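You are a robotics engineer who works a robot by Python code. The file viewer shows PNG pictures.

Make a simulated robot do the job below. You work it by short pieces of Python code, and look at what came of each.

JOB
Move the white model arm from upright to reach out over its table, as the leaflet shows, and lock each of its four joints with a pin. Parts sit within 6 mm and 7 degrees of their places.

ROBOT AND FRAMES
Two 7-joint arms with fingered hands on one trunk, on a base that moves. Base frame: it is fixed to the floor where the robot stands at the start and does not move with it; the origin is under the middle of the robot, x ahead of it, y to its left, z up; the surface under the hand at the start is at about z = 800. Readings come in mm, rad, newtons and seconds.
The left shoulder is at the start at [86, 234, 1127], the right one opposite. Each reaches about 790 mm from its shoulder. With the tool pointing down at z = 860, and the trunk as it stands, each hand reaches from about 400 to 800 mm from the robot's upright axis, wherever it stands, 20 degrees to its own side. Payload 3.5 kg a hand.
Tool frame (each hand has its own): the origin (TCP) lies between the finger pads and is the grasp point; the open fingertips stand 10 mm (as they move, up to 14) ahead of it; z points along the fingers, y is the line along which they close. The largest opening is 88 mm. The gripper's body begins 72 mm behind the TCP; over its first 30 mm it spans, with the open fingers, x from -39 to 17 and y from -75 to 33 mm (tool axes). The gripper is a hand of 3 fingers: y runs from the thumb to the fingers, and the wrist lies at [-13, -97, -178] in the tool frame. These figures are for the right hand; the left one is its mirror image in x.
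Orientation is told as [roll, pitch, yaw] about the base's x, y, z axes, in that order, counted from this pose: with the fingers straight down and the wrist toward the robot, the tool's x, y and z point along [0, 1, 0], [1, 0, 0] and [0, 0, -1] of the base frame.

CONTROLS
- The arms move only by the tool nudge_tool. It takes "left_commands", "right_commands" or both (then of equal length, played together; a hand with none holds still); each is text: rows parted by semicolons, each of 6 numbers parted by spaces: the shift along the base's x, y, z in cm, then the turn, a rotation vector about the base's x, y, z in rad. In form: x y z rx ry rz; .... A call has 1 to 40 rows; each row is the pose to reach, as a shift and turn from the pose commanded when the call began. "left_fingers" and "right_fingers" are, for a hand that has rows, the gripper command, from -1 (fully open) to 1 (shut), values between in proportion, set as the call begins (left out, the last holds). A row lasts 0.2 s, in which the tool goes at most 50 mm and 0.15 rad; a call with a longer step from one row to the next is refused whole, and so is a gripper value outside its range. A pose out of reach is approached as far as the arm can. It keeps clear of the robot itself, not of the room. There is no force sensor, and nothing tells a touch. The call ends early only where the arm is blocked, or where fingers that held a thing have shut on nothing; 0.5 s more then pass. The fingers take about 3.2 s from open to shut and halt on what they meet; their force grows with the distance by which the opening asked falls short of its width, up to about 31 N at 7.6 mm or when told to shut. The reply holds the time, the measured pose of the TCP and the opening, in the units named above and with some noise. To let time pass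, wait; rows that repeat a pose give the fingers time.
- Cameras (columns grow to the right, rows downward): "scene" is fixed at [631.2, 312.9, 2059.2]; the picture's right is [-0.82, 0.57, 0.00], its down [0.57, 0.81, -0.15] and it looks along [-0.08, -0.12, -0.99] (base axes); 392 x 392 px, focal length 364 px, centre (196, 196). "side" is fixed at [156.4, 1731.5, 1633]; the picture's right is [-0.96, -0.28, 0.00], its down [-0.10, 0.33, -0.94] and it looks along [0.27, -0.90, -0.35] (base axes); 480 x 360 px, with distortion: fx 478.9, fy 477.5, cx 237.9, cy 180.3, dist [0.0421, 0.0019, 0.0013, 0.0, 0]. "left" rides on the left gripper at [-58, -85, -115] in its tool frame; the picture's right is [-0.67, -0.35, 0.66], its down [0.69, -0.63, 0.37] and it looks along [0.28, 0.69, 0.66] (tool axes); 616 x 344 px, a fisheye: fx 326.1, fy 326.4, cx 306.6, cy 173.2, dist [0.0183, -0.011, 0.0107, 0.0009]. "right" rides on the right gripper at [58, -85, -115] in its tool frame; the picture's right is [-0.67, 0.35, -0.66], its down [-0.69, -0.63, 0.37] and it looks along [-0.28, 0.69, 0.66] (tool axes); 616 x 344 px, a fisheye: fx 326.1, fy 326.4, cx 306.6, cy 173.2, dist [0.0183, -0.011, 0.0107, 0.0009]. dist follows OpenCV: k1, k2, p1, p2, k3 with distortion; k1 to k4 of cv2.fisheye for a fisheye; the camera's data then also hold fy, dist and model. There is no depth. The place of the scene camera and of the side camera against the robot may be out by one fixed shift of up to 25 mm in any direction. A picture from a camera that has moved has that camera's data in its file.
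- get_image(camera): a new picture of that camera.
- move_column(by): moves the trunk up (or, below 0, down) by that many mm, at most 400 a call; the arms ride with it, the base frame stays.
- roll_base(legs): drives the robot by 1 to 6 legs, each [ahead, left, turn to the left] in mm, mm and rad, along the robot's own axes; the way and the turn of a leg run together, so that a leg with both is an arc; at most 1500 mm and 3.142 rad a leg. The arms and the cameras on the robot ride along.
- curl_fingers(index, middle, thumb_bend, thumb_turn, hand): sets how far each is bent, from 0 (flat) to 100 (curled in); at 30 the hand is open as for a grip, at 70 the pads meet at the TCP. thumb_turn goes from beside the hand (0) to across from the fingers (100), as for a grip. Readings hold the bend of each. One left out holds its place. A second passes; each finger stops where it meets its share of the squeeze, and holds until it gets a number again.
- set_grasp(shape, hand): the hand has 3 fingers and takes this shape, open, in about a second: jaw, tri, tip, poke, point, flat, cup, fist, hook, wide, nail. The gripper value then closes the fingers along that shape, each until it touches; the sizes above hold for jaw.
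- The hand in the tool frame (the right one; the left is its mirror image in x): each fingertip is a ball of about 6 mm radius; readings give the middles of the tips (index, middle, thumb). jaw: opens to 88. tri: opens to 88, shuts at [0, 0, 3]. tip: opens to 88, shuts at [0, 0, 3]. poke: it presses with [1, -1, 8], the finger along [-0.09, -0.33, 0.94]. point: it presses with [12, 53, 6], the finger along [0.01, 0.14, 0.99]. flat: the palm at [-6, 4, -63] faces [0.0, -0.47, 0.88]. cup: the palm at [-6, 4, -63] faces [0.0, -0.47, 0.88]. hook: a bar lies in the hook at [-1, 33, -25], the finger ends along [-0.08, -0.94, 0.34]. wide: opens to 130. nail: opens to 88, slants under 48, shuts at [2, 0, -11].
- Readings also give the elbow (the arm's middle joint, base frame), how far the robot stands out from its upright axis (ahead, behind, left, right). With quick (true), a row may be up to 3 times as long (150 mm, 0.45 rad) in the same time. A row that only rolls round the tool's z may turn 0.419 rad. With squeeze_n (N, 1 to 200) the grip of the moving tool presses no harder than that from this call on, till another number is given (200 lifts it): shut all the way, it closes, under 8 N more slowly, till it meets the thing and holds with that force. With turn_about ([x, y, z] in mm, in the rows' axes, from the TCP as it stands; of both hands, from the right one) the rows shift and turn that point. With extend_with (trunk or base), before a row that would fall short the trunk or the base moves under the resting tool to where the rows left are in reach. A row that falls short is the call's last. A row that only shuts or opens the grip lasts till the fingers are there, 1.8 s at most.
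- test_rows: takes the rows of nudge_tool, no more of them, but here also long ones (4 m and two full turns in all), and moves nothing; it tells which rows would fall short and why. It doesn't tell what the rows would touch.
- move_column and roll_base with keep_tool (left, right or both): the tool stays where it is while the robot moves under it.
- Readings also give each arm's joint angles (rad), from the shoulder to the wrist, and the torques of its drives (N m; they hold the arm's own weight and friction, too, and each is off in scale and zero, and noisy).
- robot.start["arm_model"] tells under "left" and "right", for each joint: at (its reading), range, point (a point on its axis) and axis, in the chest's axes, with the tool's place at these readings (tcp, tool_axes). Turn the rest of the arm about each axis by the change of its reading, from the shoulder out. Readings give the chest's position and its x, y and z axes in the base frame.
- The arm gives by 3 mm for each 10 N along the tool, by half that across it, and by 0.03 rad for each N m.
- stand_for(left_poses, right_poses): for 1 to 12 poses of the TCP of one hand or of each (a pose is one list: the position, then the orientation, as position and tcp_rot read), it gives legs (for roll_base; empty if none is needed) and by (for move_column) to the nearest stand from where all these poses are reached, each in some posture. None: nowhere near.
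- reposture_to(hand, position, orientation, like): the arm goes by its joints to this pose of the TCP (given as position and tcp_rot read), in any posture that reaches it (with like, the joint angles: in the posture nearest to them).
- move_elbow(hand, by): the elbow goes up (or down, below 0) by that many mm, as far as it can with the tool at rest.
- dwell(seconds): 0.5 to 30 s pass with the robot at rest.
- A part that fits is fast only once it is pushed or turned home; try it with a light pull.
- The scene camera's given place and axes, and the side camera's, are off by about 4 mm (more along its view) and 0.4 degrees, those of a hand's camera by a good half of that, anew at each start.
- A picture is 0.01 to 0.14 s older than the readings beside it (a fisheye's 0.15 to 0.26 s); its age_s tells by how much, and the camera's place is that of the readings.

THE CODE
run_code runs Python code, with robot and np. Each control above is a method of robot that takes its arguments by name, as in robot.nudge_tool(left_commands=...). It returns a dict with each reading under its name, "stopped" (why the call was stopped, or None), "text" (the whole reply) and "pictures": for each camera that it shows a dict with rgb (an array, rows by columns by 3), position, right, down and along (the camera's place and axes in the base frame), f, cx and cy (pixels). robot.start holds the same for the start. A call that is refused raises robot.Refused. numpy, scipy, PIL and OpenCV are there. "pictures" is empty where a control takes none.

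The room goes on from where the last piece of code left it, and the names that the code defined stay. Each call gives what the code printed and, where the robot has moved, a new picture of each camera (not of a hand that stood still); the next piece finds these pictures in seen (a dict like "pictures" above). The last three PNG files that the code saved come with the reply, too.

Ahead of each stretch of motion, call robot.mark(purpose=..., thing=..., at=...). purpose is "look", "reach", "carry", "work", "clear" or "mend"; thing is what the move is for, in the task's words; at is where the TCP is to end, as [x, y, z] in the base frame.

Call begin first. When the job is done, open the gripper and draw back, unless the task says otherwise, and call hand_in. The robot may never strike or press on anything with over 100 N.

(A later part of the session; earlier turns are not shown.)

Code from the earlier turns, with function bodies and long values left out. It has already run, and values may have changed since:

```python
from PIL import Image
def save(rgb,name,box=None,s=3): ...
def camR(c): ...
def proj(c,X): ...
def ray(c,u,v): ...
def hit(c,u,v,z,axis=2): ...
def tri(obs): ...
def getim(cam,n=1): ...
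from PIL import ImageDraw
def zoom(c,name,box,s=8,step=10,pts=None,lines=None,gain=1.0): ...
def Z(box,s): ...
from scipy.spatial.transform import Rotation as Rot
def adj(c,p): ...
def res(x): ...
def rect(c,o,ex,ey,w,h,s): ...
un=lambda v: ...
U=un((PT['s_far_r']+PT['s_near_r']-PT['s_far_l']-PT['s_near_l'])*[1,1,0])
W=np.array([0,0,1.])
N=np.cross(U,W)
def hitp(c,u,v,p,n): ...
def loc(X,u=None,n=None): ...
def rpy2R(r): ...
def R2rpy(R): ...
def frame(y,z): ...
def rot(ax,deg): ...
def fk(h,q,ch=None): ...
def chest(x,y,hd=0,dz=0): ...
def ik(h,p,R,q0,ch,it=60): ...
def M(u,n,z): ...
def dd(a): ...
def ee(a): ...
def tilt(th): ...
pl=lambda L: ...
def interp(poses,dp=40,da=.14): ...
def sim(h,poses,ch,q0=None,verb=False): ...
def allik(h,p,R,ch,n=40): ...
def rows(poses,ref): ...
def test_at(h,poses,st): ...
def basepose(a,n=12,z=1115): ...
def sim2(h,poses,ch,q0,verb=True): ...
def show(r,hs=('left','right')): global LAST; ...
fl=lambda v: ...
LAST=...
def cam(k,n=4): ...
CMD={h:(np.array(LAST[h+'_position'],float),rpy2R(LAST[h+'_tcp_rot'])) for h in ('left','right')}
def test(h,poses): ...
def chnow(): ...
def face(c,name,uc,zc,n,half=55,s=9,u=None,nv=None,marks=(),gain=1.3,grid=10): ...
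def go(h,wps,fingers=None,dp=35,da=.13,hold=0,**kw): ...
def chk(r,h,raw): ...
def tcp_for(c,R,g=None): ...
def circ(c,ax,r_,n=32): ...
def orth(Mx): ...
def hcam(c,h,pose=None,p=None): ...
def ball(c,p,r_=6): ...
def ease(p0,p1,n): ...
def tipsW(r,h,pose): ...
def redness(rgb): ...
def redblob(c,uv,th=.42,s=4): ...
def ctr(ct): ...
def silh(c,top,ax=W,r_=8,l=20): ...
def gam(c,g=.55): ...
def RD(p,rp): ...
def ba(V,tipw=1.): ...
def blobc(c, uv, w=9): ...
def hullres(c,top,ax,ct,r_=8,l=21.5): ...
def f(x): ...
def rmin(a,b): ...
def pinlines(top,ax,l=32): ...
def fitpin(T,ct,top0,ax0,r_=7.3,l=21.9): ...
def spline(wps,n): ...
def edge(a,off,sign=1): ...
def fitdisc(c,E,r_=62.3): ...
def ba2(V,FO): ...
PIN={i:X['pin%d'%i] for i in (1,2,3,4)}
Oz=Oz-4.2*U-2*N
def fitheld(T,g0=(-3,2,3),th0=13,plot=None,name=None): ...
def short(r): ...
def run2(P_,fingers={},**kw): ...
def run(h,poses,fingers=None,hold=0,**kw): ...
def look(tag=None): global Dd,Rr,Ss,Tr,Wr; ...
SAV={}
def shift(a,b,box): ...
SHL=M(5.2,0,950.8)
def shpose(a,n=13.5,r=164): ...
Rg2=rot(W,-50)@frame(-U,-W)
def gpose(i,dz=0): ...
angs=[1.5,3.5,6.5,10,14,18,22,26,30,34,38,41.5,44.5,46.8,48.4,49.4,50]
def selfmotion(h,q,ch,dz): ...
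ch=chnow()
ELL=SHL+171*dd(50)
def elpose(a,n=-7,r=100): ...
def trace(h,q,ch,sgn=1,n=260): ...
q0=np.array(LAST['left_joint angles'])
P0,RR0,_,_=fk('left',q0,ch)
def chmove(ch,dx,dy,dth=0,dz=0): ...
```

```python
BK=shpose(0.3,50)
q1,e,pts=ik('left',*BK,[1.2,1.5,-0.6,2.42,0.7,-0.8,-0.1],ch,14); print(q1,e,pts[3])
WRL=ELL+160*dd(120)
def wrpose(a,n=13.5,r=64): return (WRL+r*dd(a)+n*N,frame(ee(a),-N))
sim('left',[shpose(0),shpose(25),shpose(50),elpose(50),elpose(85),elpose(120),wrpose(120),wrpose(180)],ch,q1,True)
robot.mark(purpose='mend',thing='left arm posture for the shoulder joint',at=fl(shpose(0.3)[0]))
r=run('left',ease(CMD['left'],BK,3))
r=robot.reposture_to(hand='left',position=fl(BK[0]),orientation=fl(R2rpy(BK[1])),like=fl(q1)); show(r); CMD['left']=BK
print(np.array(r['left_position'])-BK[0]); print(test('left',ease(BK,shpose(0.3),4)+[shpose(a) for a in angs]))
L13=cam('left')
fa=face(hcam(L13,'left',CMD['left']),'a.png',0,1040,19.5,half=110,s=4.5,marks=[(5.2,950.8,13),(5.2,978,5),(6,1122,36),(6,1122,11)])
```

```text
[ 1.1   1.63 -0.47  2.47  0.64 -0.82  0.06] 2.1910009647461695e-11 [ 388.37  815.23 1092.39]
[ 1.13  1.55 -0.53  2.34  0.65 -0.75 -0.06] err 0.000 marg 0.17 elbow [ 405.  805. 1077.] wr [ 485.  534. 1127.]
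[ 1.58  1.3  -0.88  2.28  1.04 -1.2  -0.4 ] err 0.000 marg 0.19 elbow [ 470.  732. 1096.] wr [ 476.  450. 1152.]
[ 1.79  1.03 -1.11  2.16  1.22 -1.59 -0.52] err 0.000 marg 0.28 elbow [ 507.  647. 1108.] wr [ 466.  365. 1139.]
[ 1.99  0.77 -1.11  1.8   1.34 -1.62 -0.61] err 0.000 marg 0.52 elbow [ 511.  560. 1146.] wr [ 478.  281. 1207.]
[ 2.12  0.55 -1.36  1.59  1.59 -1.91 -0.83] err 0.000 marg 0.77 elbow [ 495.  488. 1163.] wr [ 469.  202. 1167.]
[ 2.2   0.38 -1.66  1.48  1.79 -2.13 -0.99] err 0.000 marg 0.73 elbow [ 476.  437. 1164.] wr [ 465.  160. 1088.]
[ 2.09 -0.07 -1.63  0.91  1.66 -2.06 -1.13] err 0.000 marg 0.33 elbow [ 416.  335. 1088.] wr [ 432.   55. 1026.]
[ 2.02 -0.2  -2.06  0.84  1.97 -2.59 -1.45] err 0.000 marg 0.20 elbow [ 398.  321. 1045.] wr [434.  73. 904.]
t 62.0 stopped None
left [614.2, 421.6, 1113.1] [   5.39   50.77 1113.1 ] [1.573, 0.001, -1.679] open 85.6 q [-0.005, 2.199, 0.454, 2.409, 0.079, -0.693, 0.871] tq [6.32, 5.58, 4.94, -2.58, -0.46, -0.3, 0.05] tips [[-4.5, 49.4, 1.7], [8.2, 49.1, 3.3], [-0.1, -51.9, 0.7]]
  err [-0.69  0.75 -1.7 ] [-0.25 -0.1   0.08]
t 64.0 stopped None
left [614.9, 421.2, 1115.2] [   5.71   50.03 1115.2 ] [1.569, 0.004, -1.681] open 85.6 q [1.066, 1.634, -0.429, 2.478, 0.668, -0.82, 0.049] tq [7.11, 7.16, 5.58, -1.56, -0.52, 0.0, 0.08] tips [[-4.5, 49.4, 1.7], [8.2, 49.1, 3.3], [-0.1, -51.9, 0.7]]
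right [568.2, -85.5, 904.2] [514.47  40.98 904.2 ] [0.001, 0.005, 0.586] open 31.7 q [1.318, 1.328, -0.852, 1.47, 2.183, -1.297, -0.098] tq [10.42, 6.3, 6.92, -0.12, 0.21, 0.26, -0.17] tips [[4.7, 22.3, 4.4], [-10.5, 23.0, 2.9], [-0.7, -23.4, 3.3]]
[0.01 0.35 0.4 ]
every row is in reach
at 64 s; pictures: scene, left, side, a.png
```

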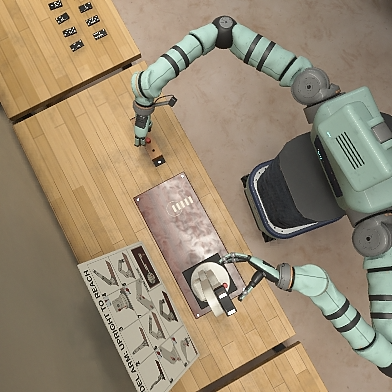

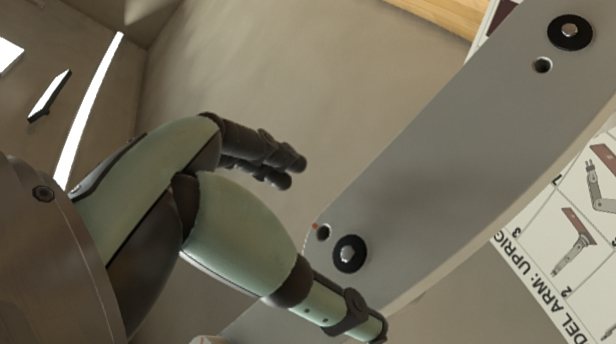

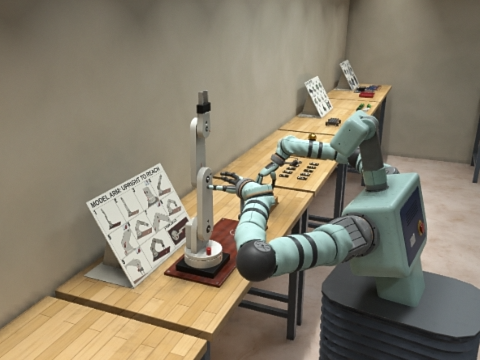

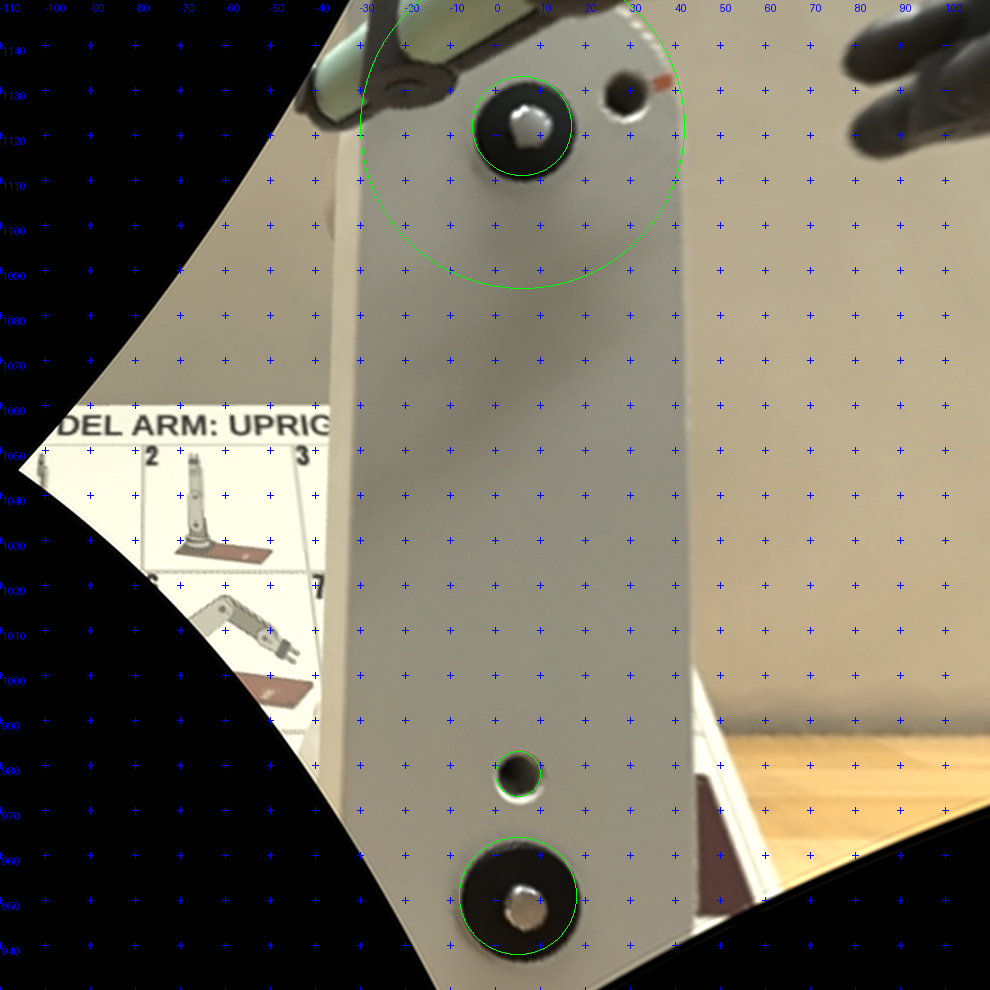

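```python
SHL=M(5.0,0,950.2)
robot.mark(purpose='reach',thing='white model arm, upper link, and second pin',at=fl(shpose(0.3)[0]))
r=run2({'left':ease(CMD['left'],shpose(0.3),6),'right':ease(CMD['right'],gpose(2),6)})
robot.mark(purpose='work',thing='model arm shoulder joint',at=fl(shpose(50)[0]))
r=run('left',[CMD['left']],fingers=1,squeeze_n=25)
assert 60<r['left_opening']<76
r=run('left',[shpose(a) for a in angs])
L14=cam('left'); look('g2'); rdL14=RD(r['left_position'],r['left_tcp_rot'])
SH=M(0,0,950)
zoom(Dd,'a.png',(170,130,290,270),8,lines=[[SH+20*N,SH+20*N+445*dd(50)]])
zoom(gam(Wr,.8),'b.png',(230,180,340,300),7,lines=[circ(PIN[2]+(0-dz)*W,W,7.7) for dz in (0,21)])
zoom(Ss,'c.png',(130,150,250,320),6,lines=[[SH+11*N,SH+11*N+445*dd(50)]])
```

```text
t 65.5 stopped None
left [651.1, 415.9, 1114.7] [   7.01   13.46 1114.7 ] [1.567, 0.005, -1.678] open 85.6 q [1.122, 1.553, -0.504, 2.349, 0.674, -0.756, -0.073] tq [8.72, 7.16, 5.99, -0.84, -0.48, 0.02, 0.09] tips [[-4.5, 49.4, 1.7], [8.2, 49.1, 3.3], [-0.1, -51.9, 0.7]]
  err [-0.09 -1.15  0.5 ] [0.01 0.22 0.14]
t 65.5 stopped None
right [568.5, -85.6, 855.6] [514.54  40.67 855.6 ] [0.002, 0.005, 0.586] open 31.7 q [1.22, 1.292, -0.852, 1.47, 2.108, -1.194, -0.161] tq [10.61, 6.81, 7.11, 0.47, 0.22, 0.25, -0.15] tips [[4.7, 22.3, 4.4], [-10.5, 23.0, 2.9], [-0.7, -23.4, 3.3]]
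  err [-0.18 -0.64  1.24] [-0.06  0.3  -0.14]
t 67.2 stopped None
left [651.6, 418.6, 1115.7] [   4.27   13.26 1115.7 ] [1.568, 0.004, -1.683] open 66.6 q [1.121, 1.555, -0.503, 2.349, 0.674, -0.75, -0.073] tq [9.45, 6.97, 5.78, -0.45, -0.35, 0.41, 0.01] tips [[-5.2, 36.8, 4.2], [10.5, 36.6, 3.1], [0.3, -40.9, 2.8]]
  err [0.41 1.55 1.5 ] [-0.05  0.17 -0.14]
t 71.1 stopped None
left [638.5, 293.2, 1057.2] [ 130.35   12.56 1057.2 ] [1.567, 0.869, -1.681] open 66.5 q [1.77, 1.03, -1.08, 2.178, 1.236, -1.611, -0.515] tq [13.43, 2.24, 5.89, -0.35, -0.59, 0.14, -0.16] tips [[-5.2, 36.8, 4.2], [9.5, 36.2, 3.2], [-0.4, -42.2, 3.2]]
  err [0.97 0.17 1.58] [-0.19  0.16  0.14]
at 71 s; pictures: scene, right, left, side, a.png, b.png, c.png
```

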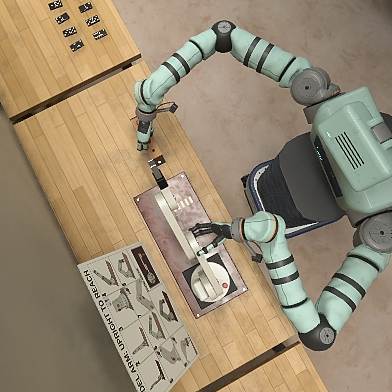

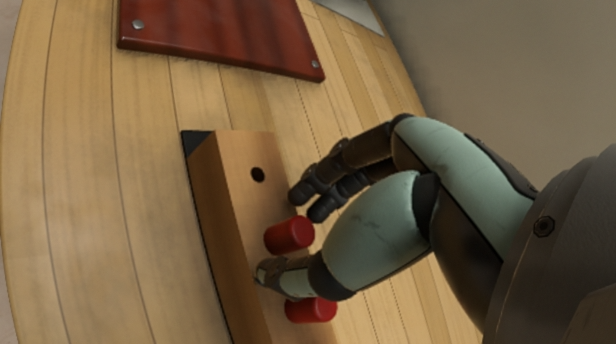

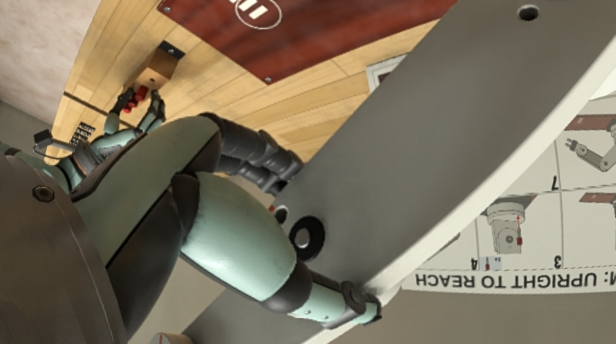

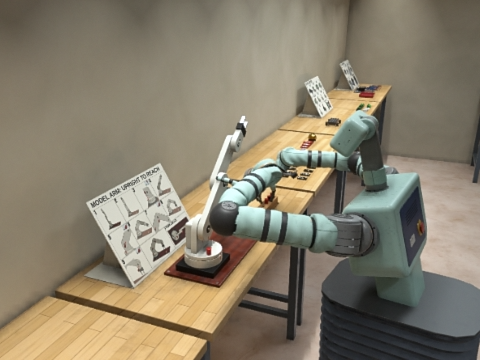

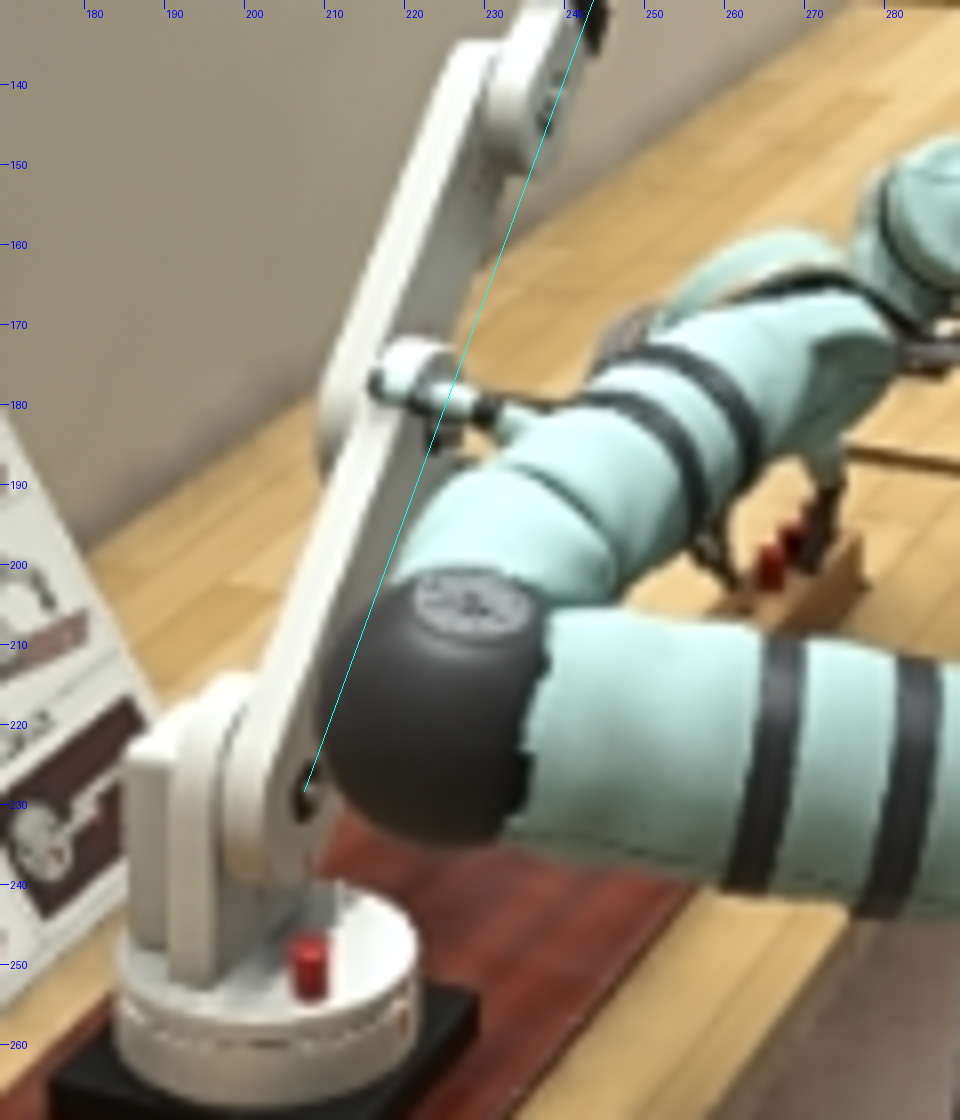

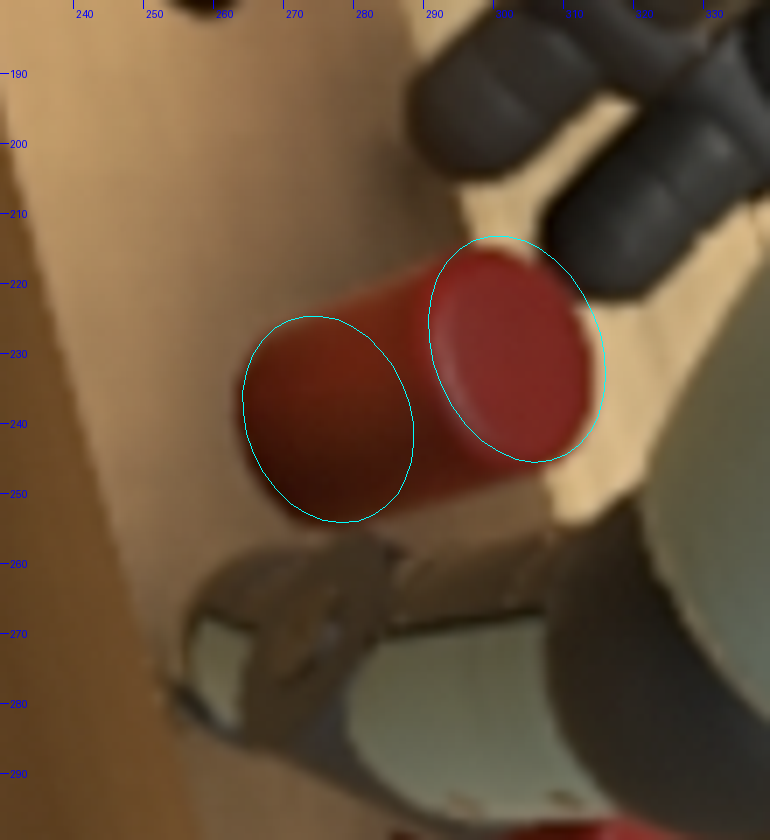

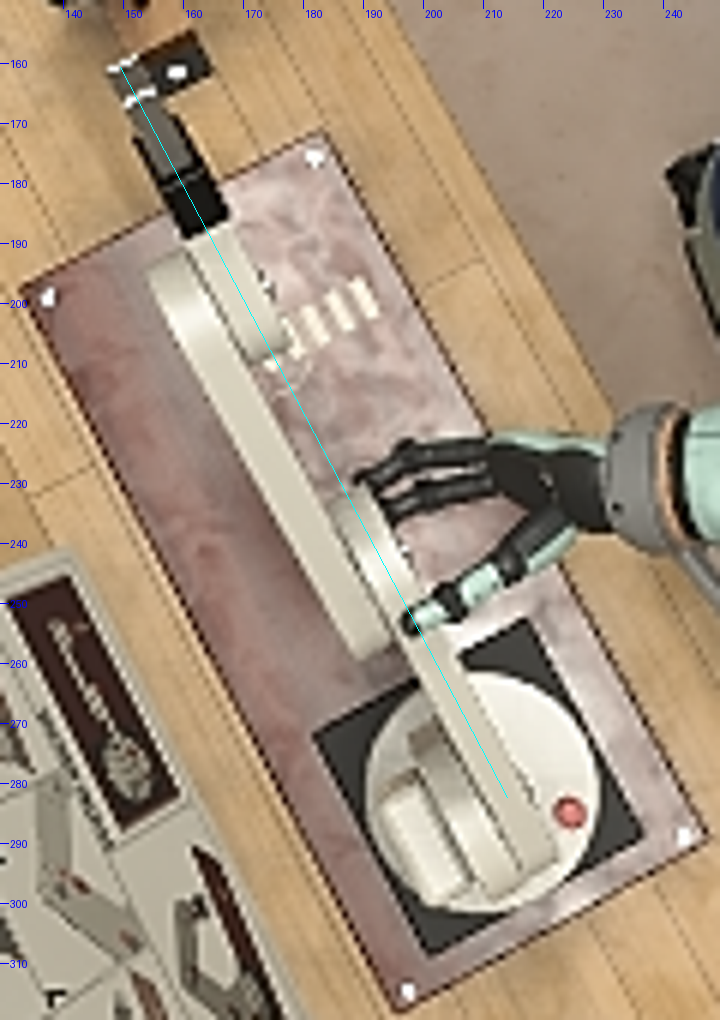

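```python
zs=Z((130,150),6)
for p in [(122,66),(140,98)]: print(loc(hitp(Ss,*zs(*p),Oz+11*N,N)))
t_=np.mean([loc(hitp(Ss,*zs(*p),Oz+11*N,N)) for p in [(122,66),(140,98)]],0)
for a in (48,49,50): print(a,proj(Ss,[SH+11*N+444*dd(a)+s_*16*ee(a) for s_ in (1,-1)]).round(1).tolist(),proj(Dd,SH+21*N+331*dd(a)))
print(zs(122,66),zs(140,98),Z((170,130),8)(548,113))
robot.mark(purpose='carry',thing='second pin, to the shoulder joint',at=fl(SH+27*dd(50)+34*N))
G=(CMD['right'][0]-.7*W,Rg2)
r=run('right',[G],fingers=0.77,hold=5,squeeze_n=8)
assert 7<r['right_opening']<16
look('g2c')
r=run('right',[(G[0]+dz*W,Rg2) for dz in (3,8,15,23,31,39,47,53)])
look('g2l')
zoom(gam(SAV['g2c'][0],.8),'a.png',(220,190,340,280),8)
zoom(gam(Tr,.8),'b.png',(220,190,340,280),8,lines=pinlines(np.array([-2.5,1.5,-8]),np.array([0,0,-1.]),32))
zoom(Dd,'c.png',(240,160,290,220),16)
```

```text
[ 194.13   11.   1766.35]
[ 174.14   11.   1823.54]
48 [[149.7, 161.0], [152.7, 166.6]] [[237.31 143.47]]
49 [[149.0, 159.7], [151.9, 165.2]] [[237.73 144.37]]
50 [[148.4, 158.6], [151.1, 163.7]] [[238.14 145.3 ]]
(149.83333333333334, 160.5) (152.83333333333334, 165.83333333333334) (238.0, 143.625)
t 73.3 stopped None
right [568.2, -84.0, 853.9] [512.98  41.14 853.9 ] [0.002, 0.005, 0.586] open 15.5 q [1.215, 1.295, -0.852, 1.477, 2.107, -1.189, -0.159] tq [11.59, 6.82, 7.82, 0.15, 0.31, 0.64, -0.14] tips [[4.4, 11.9, 3.4], [-9.8, 10.6, 2.0], [0.1, -12.3, 2.2]]
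  err [-0.48  0.96  0.24] [-0.06  0.3  -0.14]
t 75.3 stopped None
right [570.3, -85.3, 907.9] [514.05  38.91 907.9 ] [0.002, 0.005, 0.586] open 12.9 q [1.316, 1.323, -0.838, 1.463, 2.183, -1.312, -0.089] tq [10.19, 6.78, 7.27, -0.12, 0.26, 0.25, -0.19] tips [[5.2, 9.3, 3.0], [-10.2, 11.4, 2.5], [0.2, -10.8, 2.1]]
  err [ 1.62 -0.34  1.24] [-0.06  0.3  -0.14]
at 75 s; pictures: scene, right, side, a.png, b.png, c.png
```

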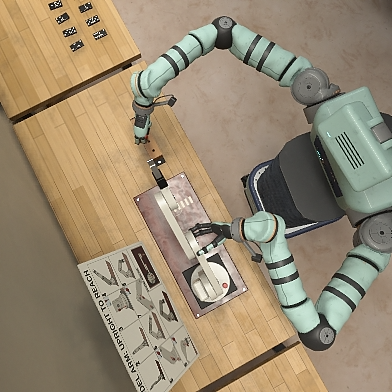

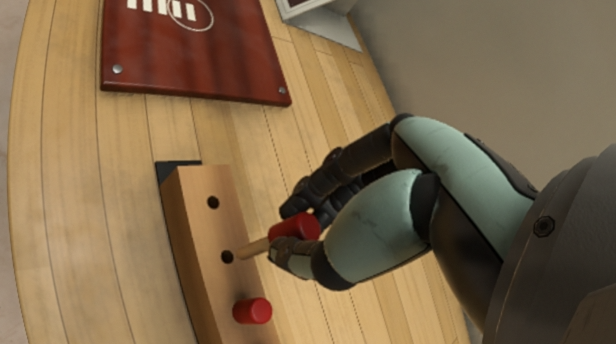

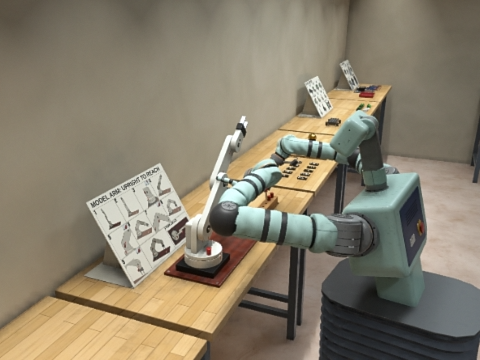

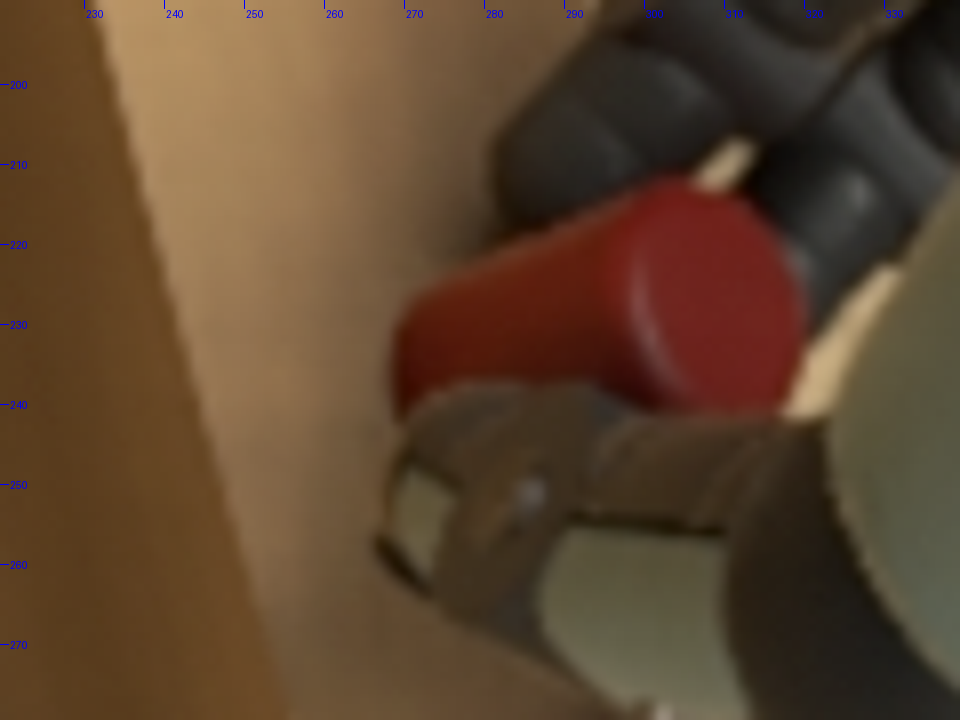

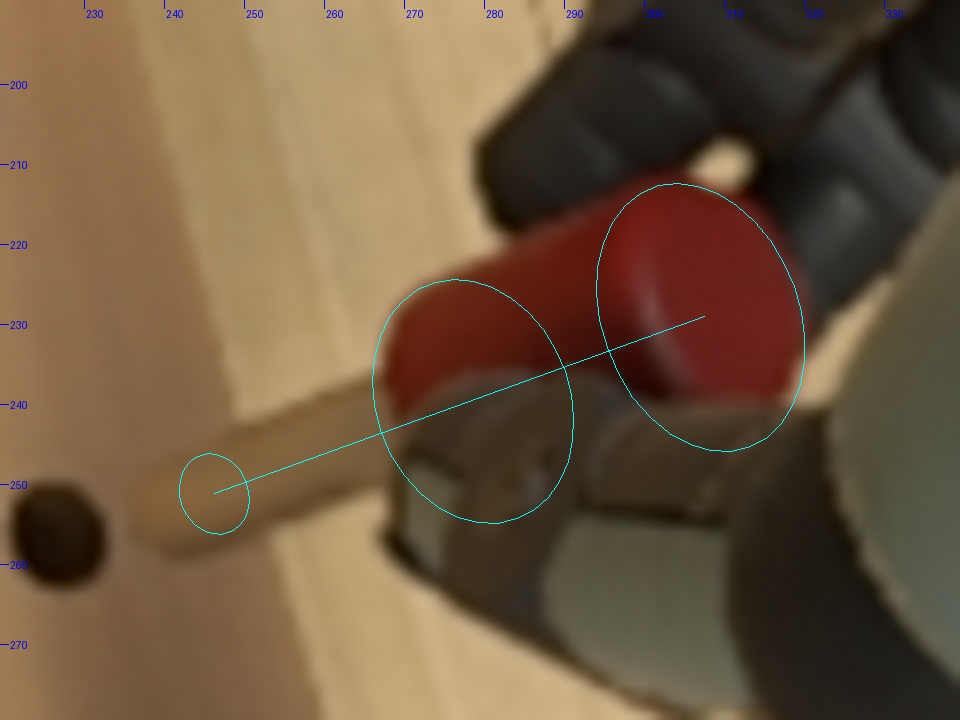

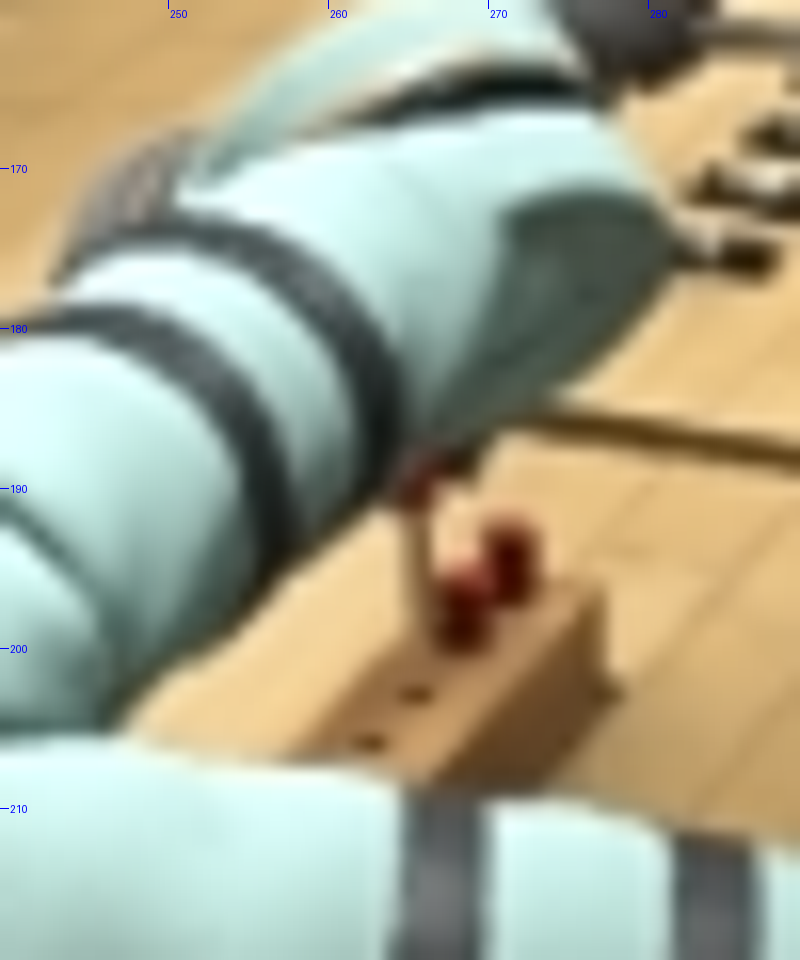

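```python
Rh=frame(-U,-N); H2=SH+27.3*dd(50)+20*N
tipT=hit(Tr,241.5,253.2,44.5); print(tipT)
HOV=(H2+20*N-Rh@tipT,Rh)
def slerp(Ra_,Rb_,t): return Rot.from_rotvec(t*Rot.from_matrix(Rb_@Ra_.T).as_rotvec()).as_matrix()@Ra_
pth=spline([CMD['right'],(M(370,75,930),slerp(Rg2,Rh,.5)),(M(200,100,935),slerp(Rg2,Rh,.93)),(M(70,98,950),Rh),HOV],26)
r=run2({'right':pth,'left':[shpose(a) for a in (50.5,51,51.6)]})
look('h2'); L15=cam('left'); WL=hcam(L15,'left',CMD['left'])
fa=face(Wr,'a.png',10,950,20,half=55,marks=[(0,950,40),(20.9,967.5,5.5)])
zoom(gam(WL,.8),'b.png',(420,0,616,100),6)
zoom(Ss,'c.png',(135,150,175,200),18,pts=[SH+11*N+444*dd(50)+s_*16*ee(50) for s_ in (1,-1)])
```

```text
[ 0.   -2.35 44.5 ]
t 81.5 stopped None
right [580.3, 412.0, 968.9] [ 18.64  83.41 968.9 ] [-1.568, 0.0, 1.465] open 11.7 q [1.255, 0.225, -1.049, 1.965, 0.084, -1.197, -0.136] tq [9.74, -0.84, 5.99, 2.36, -0.47, 0.07, -0.14] tips [[5.2, 9.3, 3.0], [-8.9, 9.6, 2.7], [1.1, -12.6, 2.3]]
  err [ 1.07 -0.19  1.35] [0.02 0.16 0.22]
t 81.5 stopped None
left [638.5, 291.0, 1053.9] [ 132.54   12.32 1053.9 ] [1.569, 0.893, -1.684] open 66.4 q [1.778, 1.009, -1.094, 2.166, 1.243, -1.632, -0.518] tq [14.82, 2.56, 6.73, -0.35, -0.76, 0.0, -0.17] tips [[-4.7, 36.8, 3.4], [10.1, 36.9, 2.6], [-0.4, -40.8, 3.2]]
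  err [1.28 0.85 1.83] [-0.43  0.11 -0.12]
at 81 s; pictures: scene, right, left, side, a.png, b.png, c.png
```

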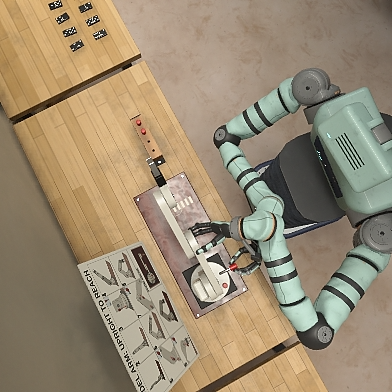

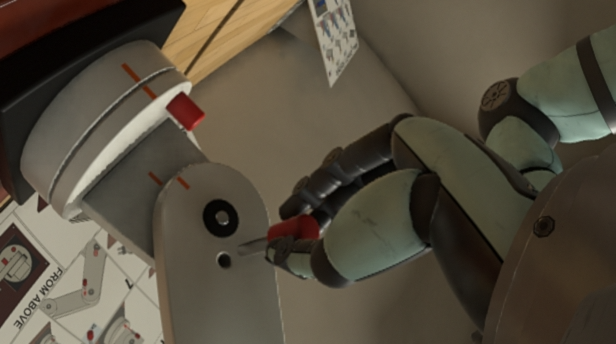

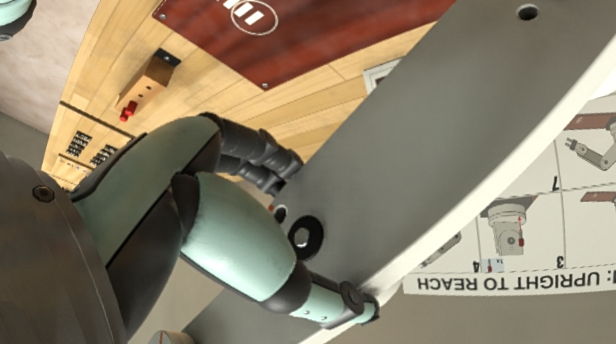

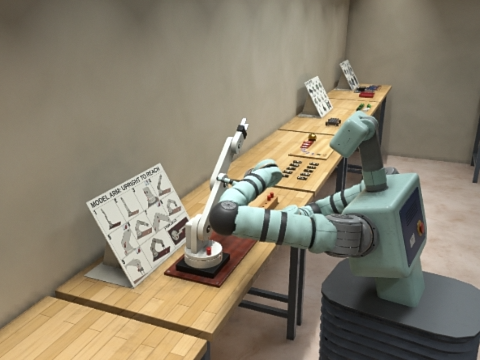

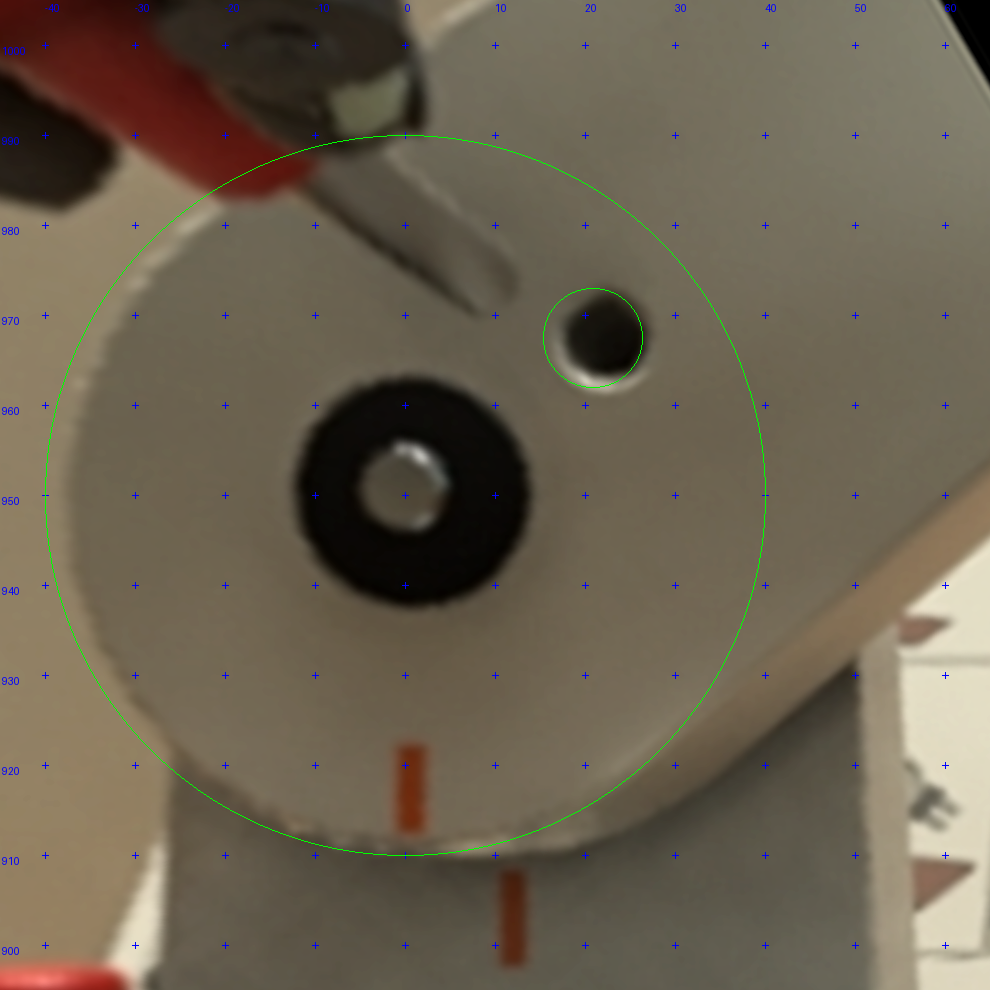

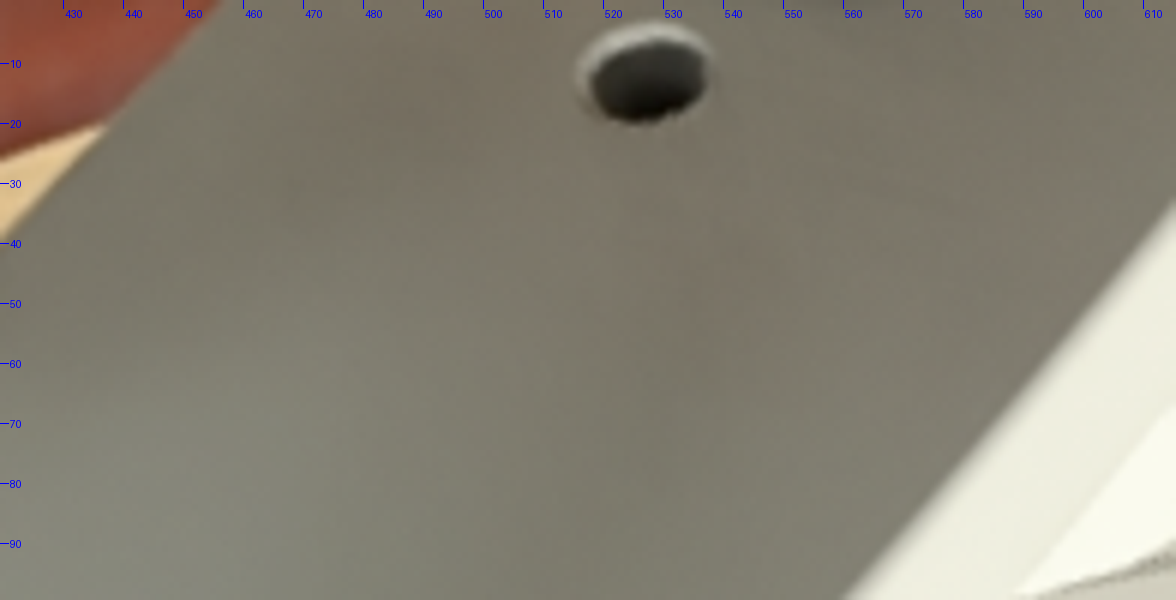

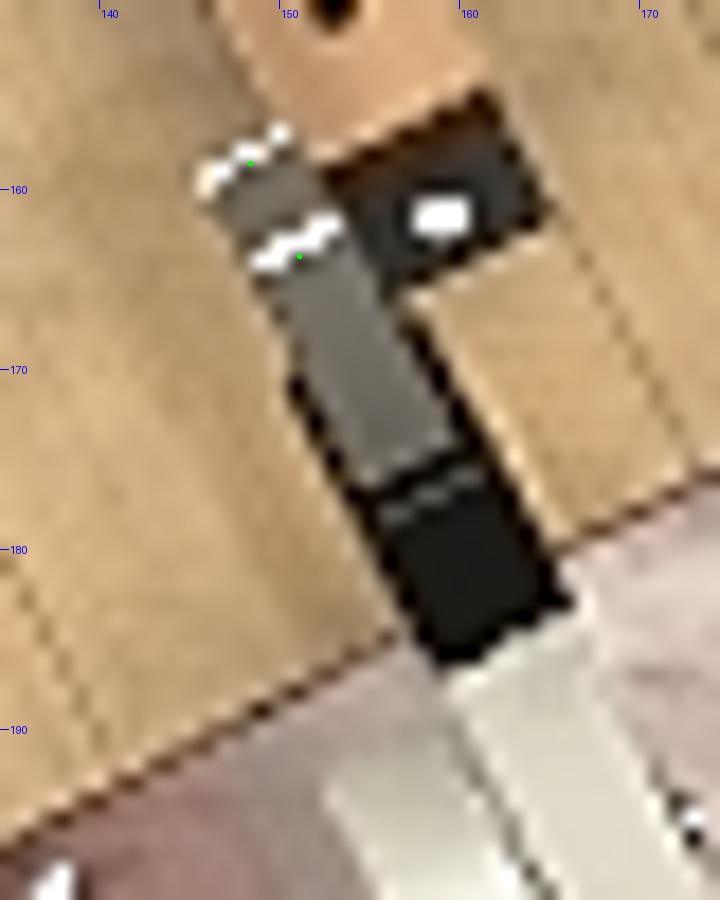

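```python
def toW(p,pose=None): pose=CMD['right'] if pose is None else pose; return np.array(p)@pose[1].T+pose[0]
def topview(c,name,uc,nc,z,half=45,s=11,pts=(),gain=1.0):
    o=M(uc-half,nc-half,z); im=Image.fromarray(np.clip(rect(c,o,U,N,2*half,2*half,s)*gain,0,255).astype(np.uint8)); d=ImageDraw.Draw(im)
    f=lambda a,b:((a-uc+half)*s,(b-nc+half)*s)
    for a in np.arange(np.ceil((uc-half)/10)*10,uc+half,10):
        d.text((f(a,0)[0],2),'%d'%a,fill=(0,0,255))
        for b in np.arange(np.ceil((nc-half)/10)*10,nc+half,10):
            x,y=f(a,b); d.line([(x-3,y),(x+3,y)],fill=(0,0,255)); d.line([(x,y-3),(x,y+3)],fill=(0,0,255)); d.text((2,y),'%d'%b,fill=(0,0,255))
    for p in pts:
        q=loc(hit(c,*proj(c,p)[0],z)); x,y=f(q[0],q[1]); d.ellipse([x-3,y-3,x+3,y+3],fill=(0,255,0))
    im.save(name)
topT=np.array([-3.5,2.5,-8.]); a_=un(topT-tipT)
topview(Ss,'a.png',20,55,967.5,pts=[toW(topT),toW(tipT),H2])
zoom(gam(Tr,.7),'b.png',(210,195,335,280),9,lines=pinlines(topT,a_,31))
zoom(gam(Rr,.8),'c.png',(140,70,220,145),10)
```

```text
at 81 s; pictures: a.png, b.png, c.png
```

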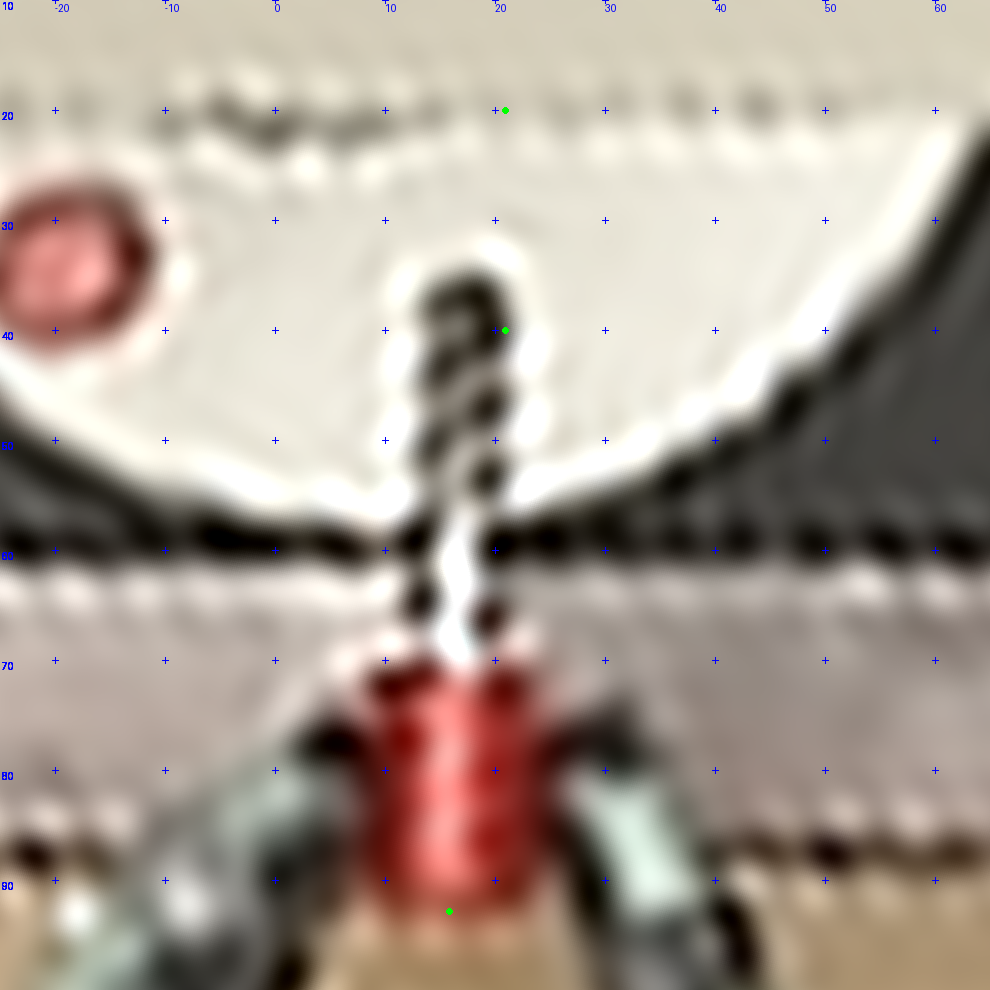

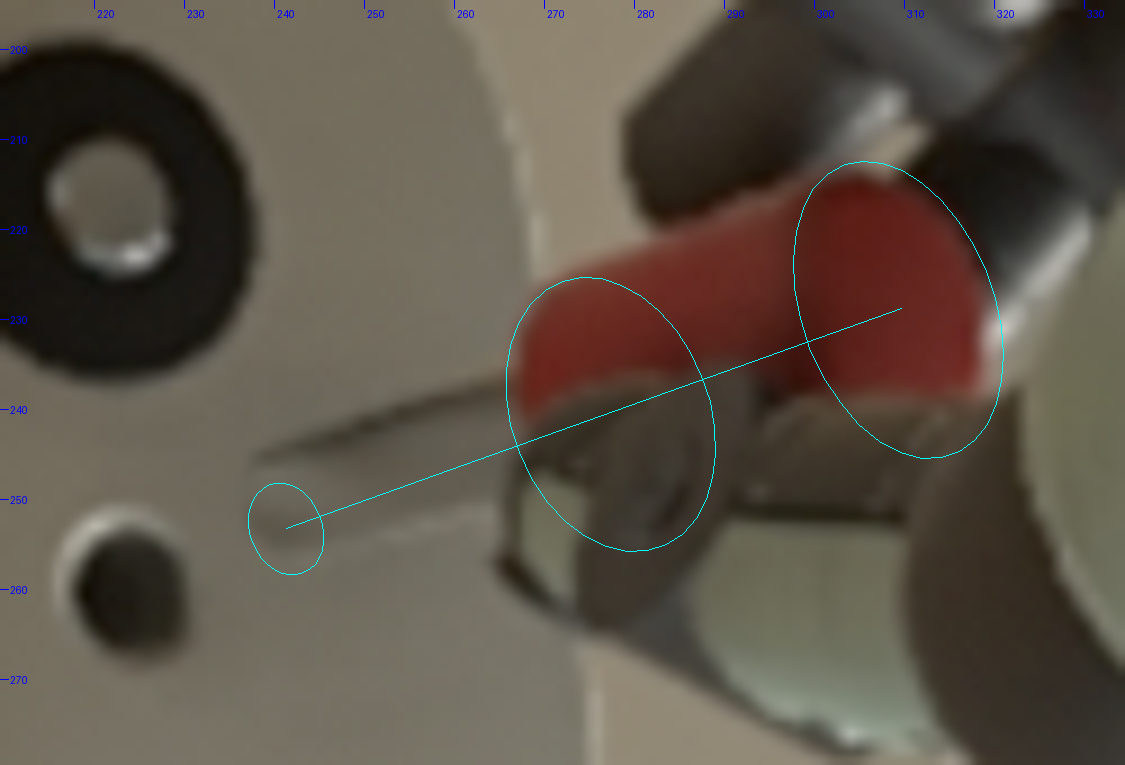

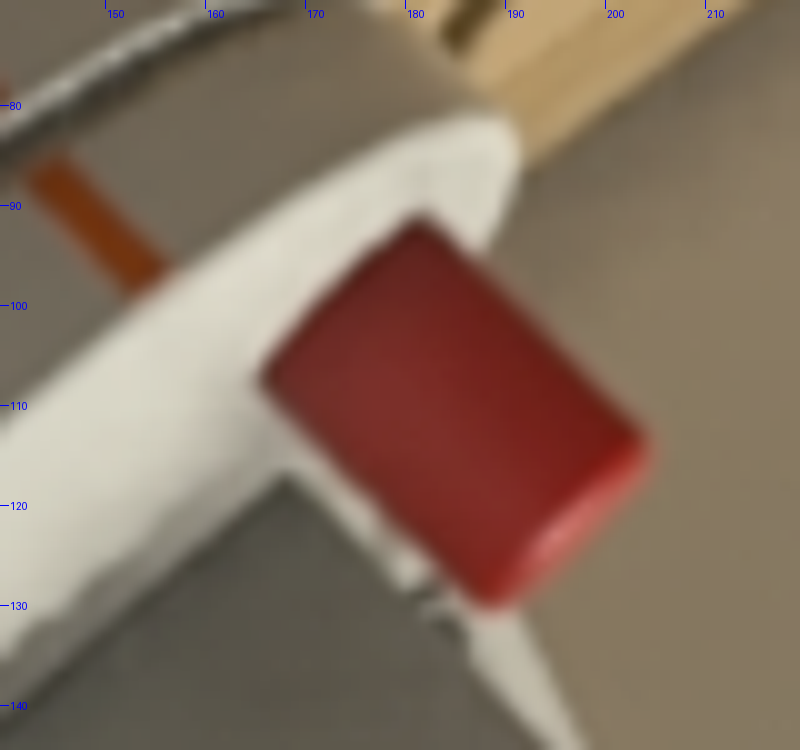

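```python
def toT(p,pose=None): pose=CMD['right'] if pose is None else pose; return (np.array(p)-pose[0])@pose[1]
tipW=hitp(Wr,*proj(Wr,M(9.8,20,972.4))[0],Oz+35.3*N,N); topW=hitp(Wr,307.8,227.6,Oz+92.5*N,N); print(loc(tipW),loc(topW))
tipT=toT(tipW); topT=toT(topW); print(tipT,topT)
H2=M(21.6,19.7,967.1)
Ri=rmin(topW-tipW,N)@CMD['right'][1]
def ins(H,d): return (H-d*N-Ri@tipT,Ri)
r=run('right',ease(CMD['right'],ins(H2,-4),4))
look('h2b')
fa=face(Wr,'a.png',15,968,19.7,half=25,s=18,marks=[(21.6,967.1,5.5)],gain=1.8,grid=5)
topview(Ss,'b.png',20,50,967.5,pts=[toW(topT),toW(tipT),H2],s=9)
L15=cam('left'); zoom(gam(L15,.8),'c.png',(490,0,570,40),10)
```

```text
[ 17.88  35.3  967.01] [ 16.33  92.5  969.87]
[ 0.54  0.69 49.2 ] [-2.32  2.24 -8.  ]
t 82.6 stopped None
right [591.7, 406.0, 965.1] [ 23.36  71.42 965.1 ] [-1.62, -0.001, 1.491] open 11.7 q [1.253, 0.274, -1.068, 1.941, -0.003, -1.077, -0.134] tq [10.55, -0.82, 6.36, 2.83, -0.36, 0.01, -0.2] tips [[5.2, 9.3, 3.0], [-8.9, 9.6, 2.7], [1.1, -12.6, 2.3]]
  err [ 1.43  0.11 -0.09] [0.1  0.03 0.16]
at 83 s; pictures: scene, right, side, a.png, b.png, c.png
```

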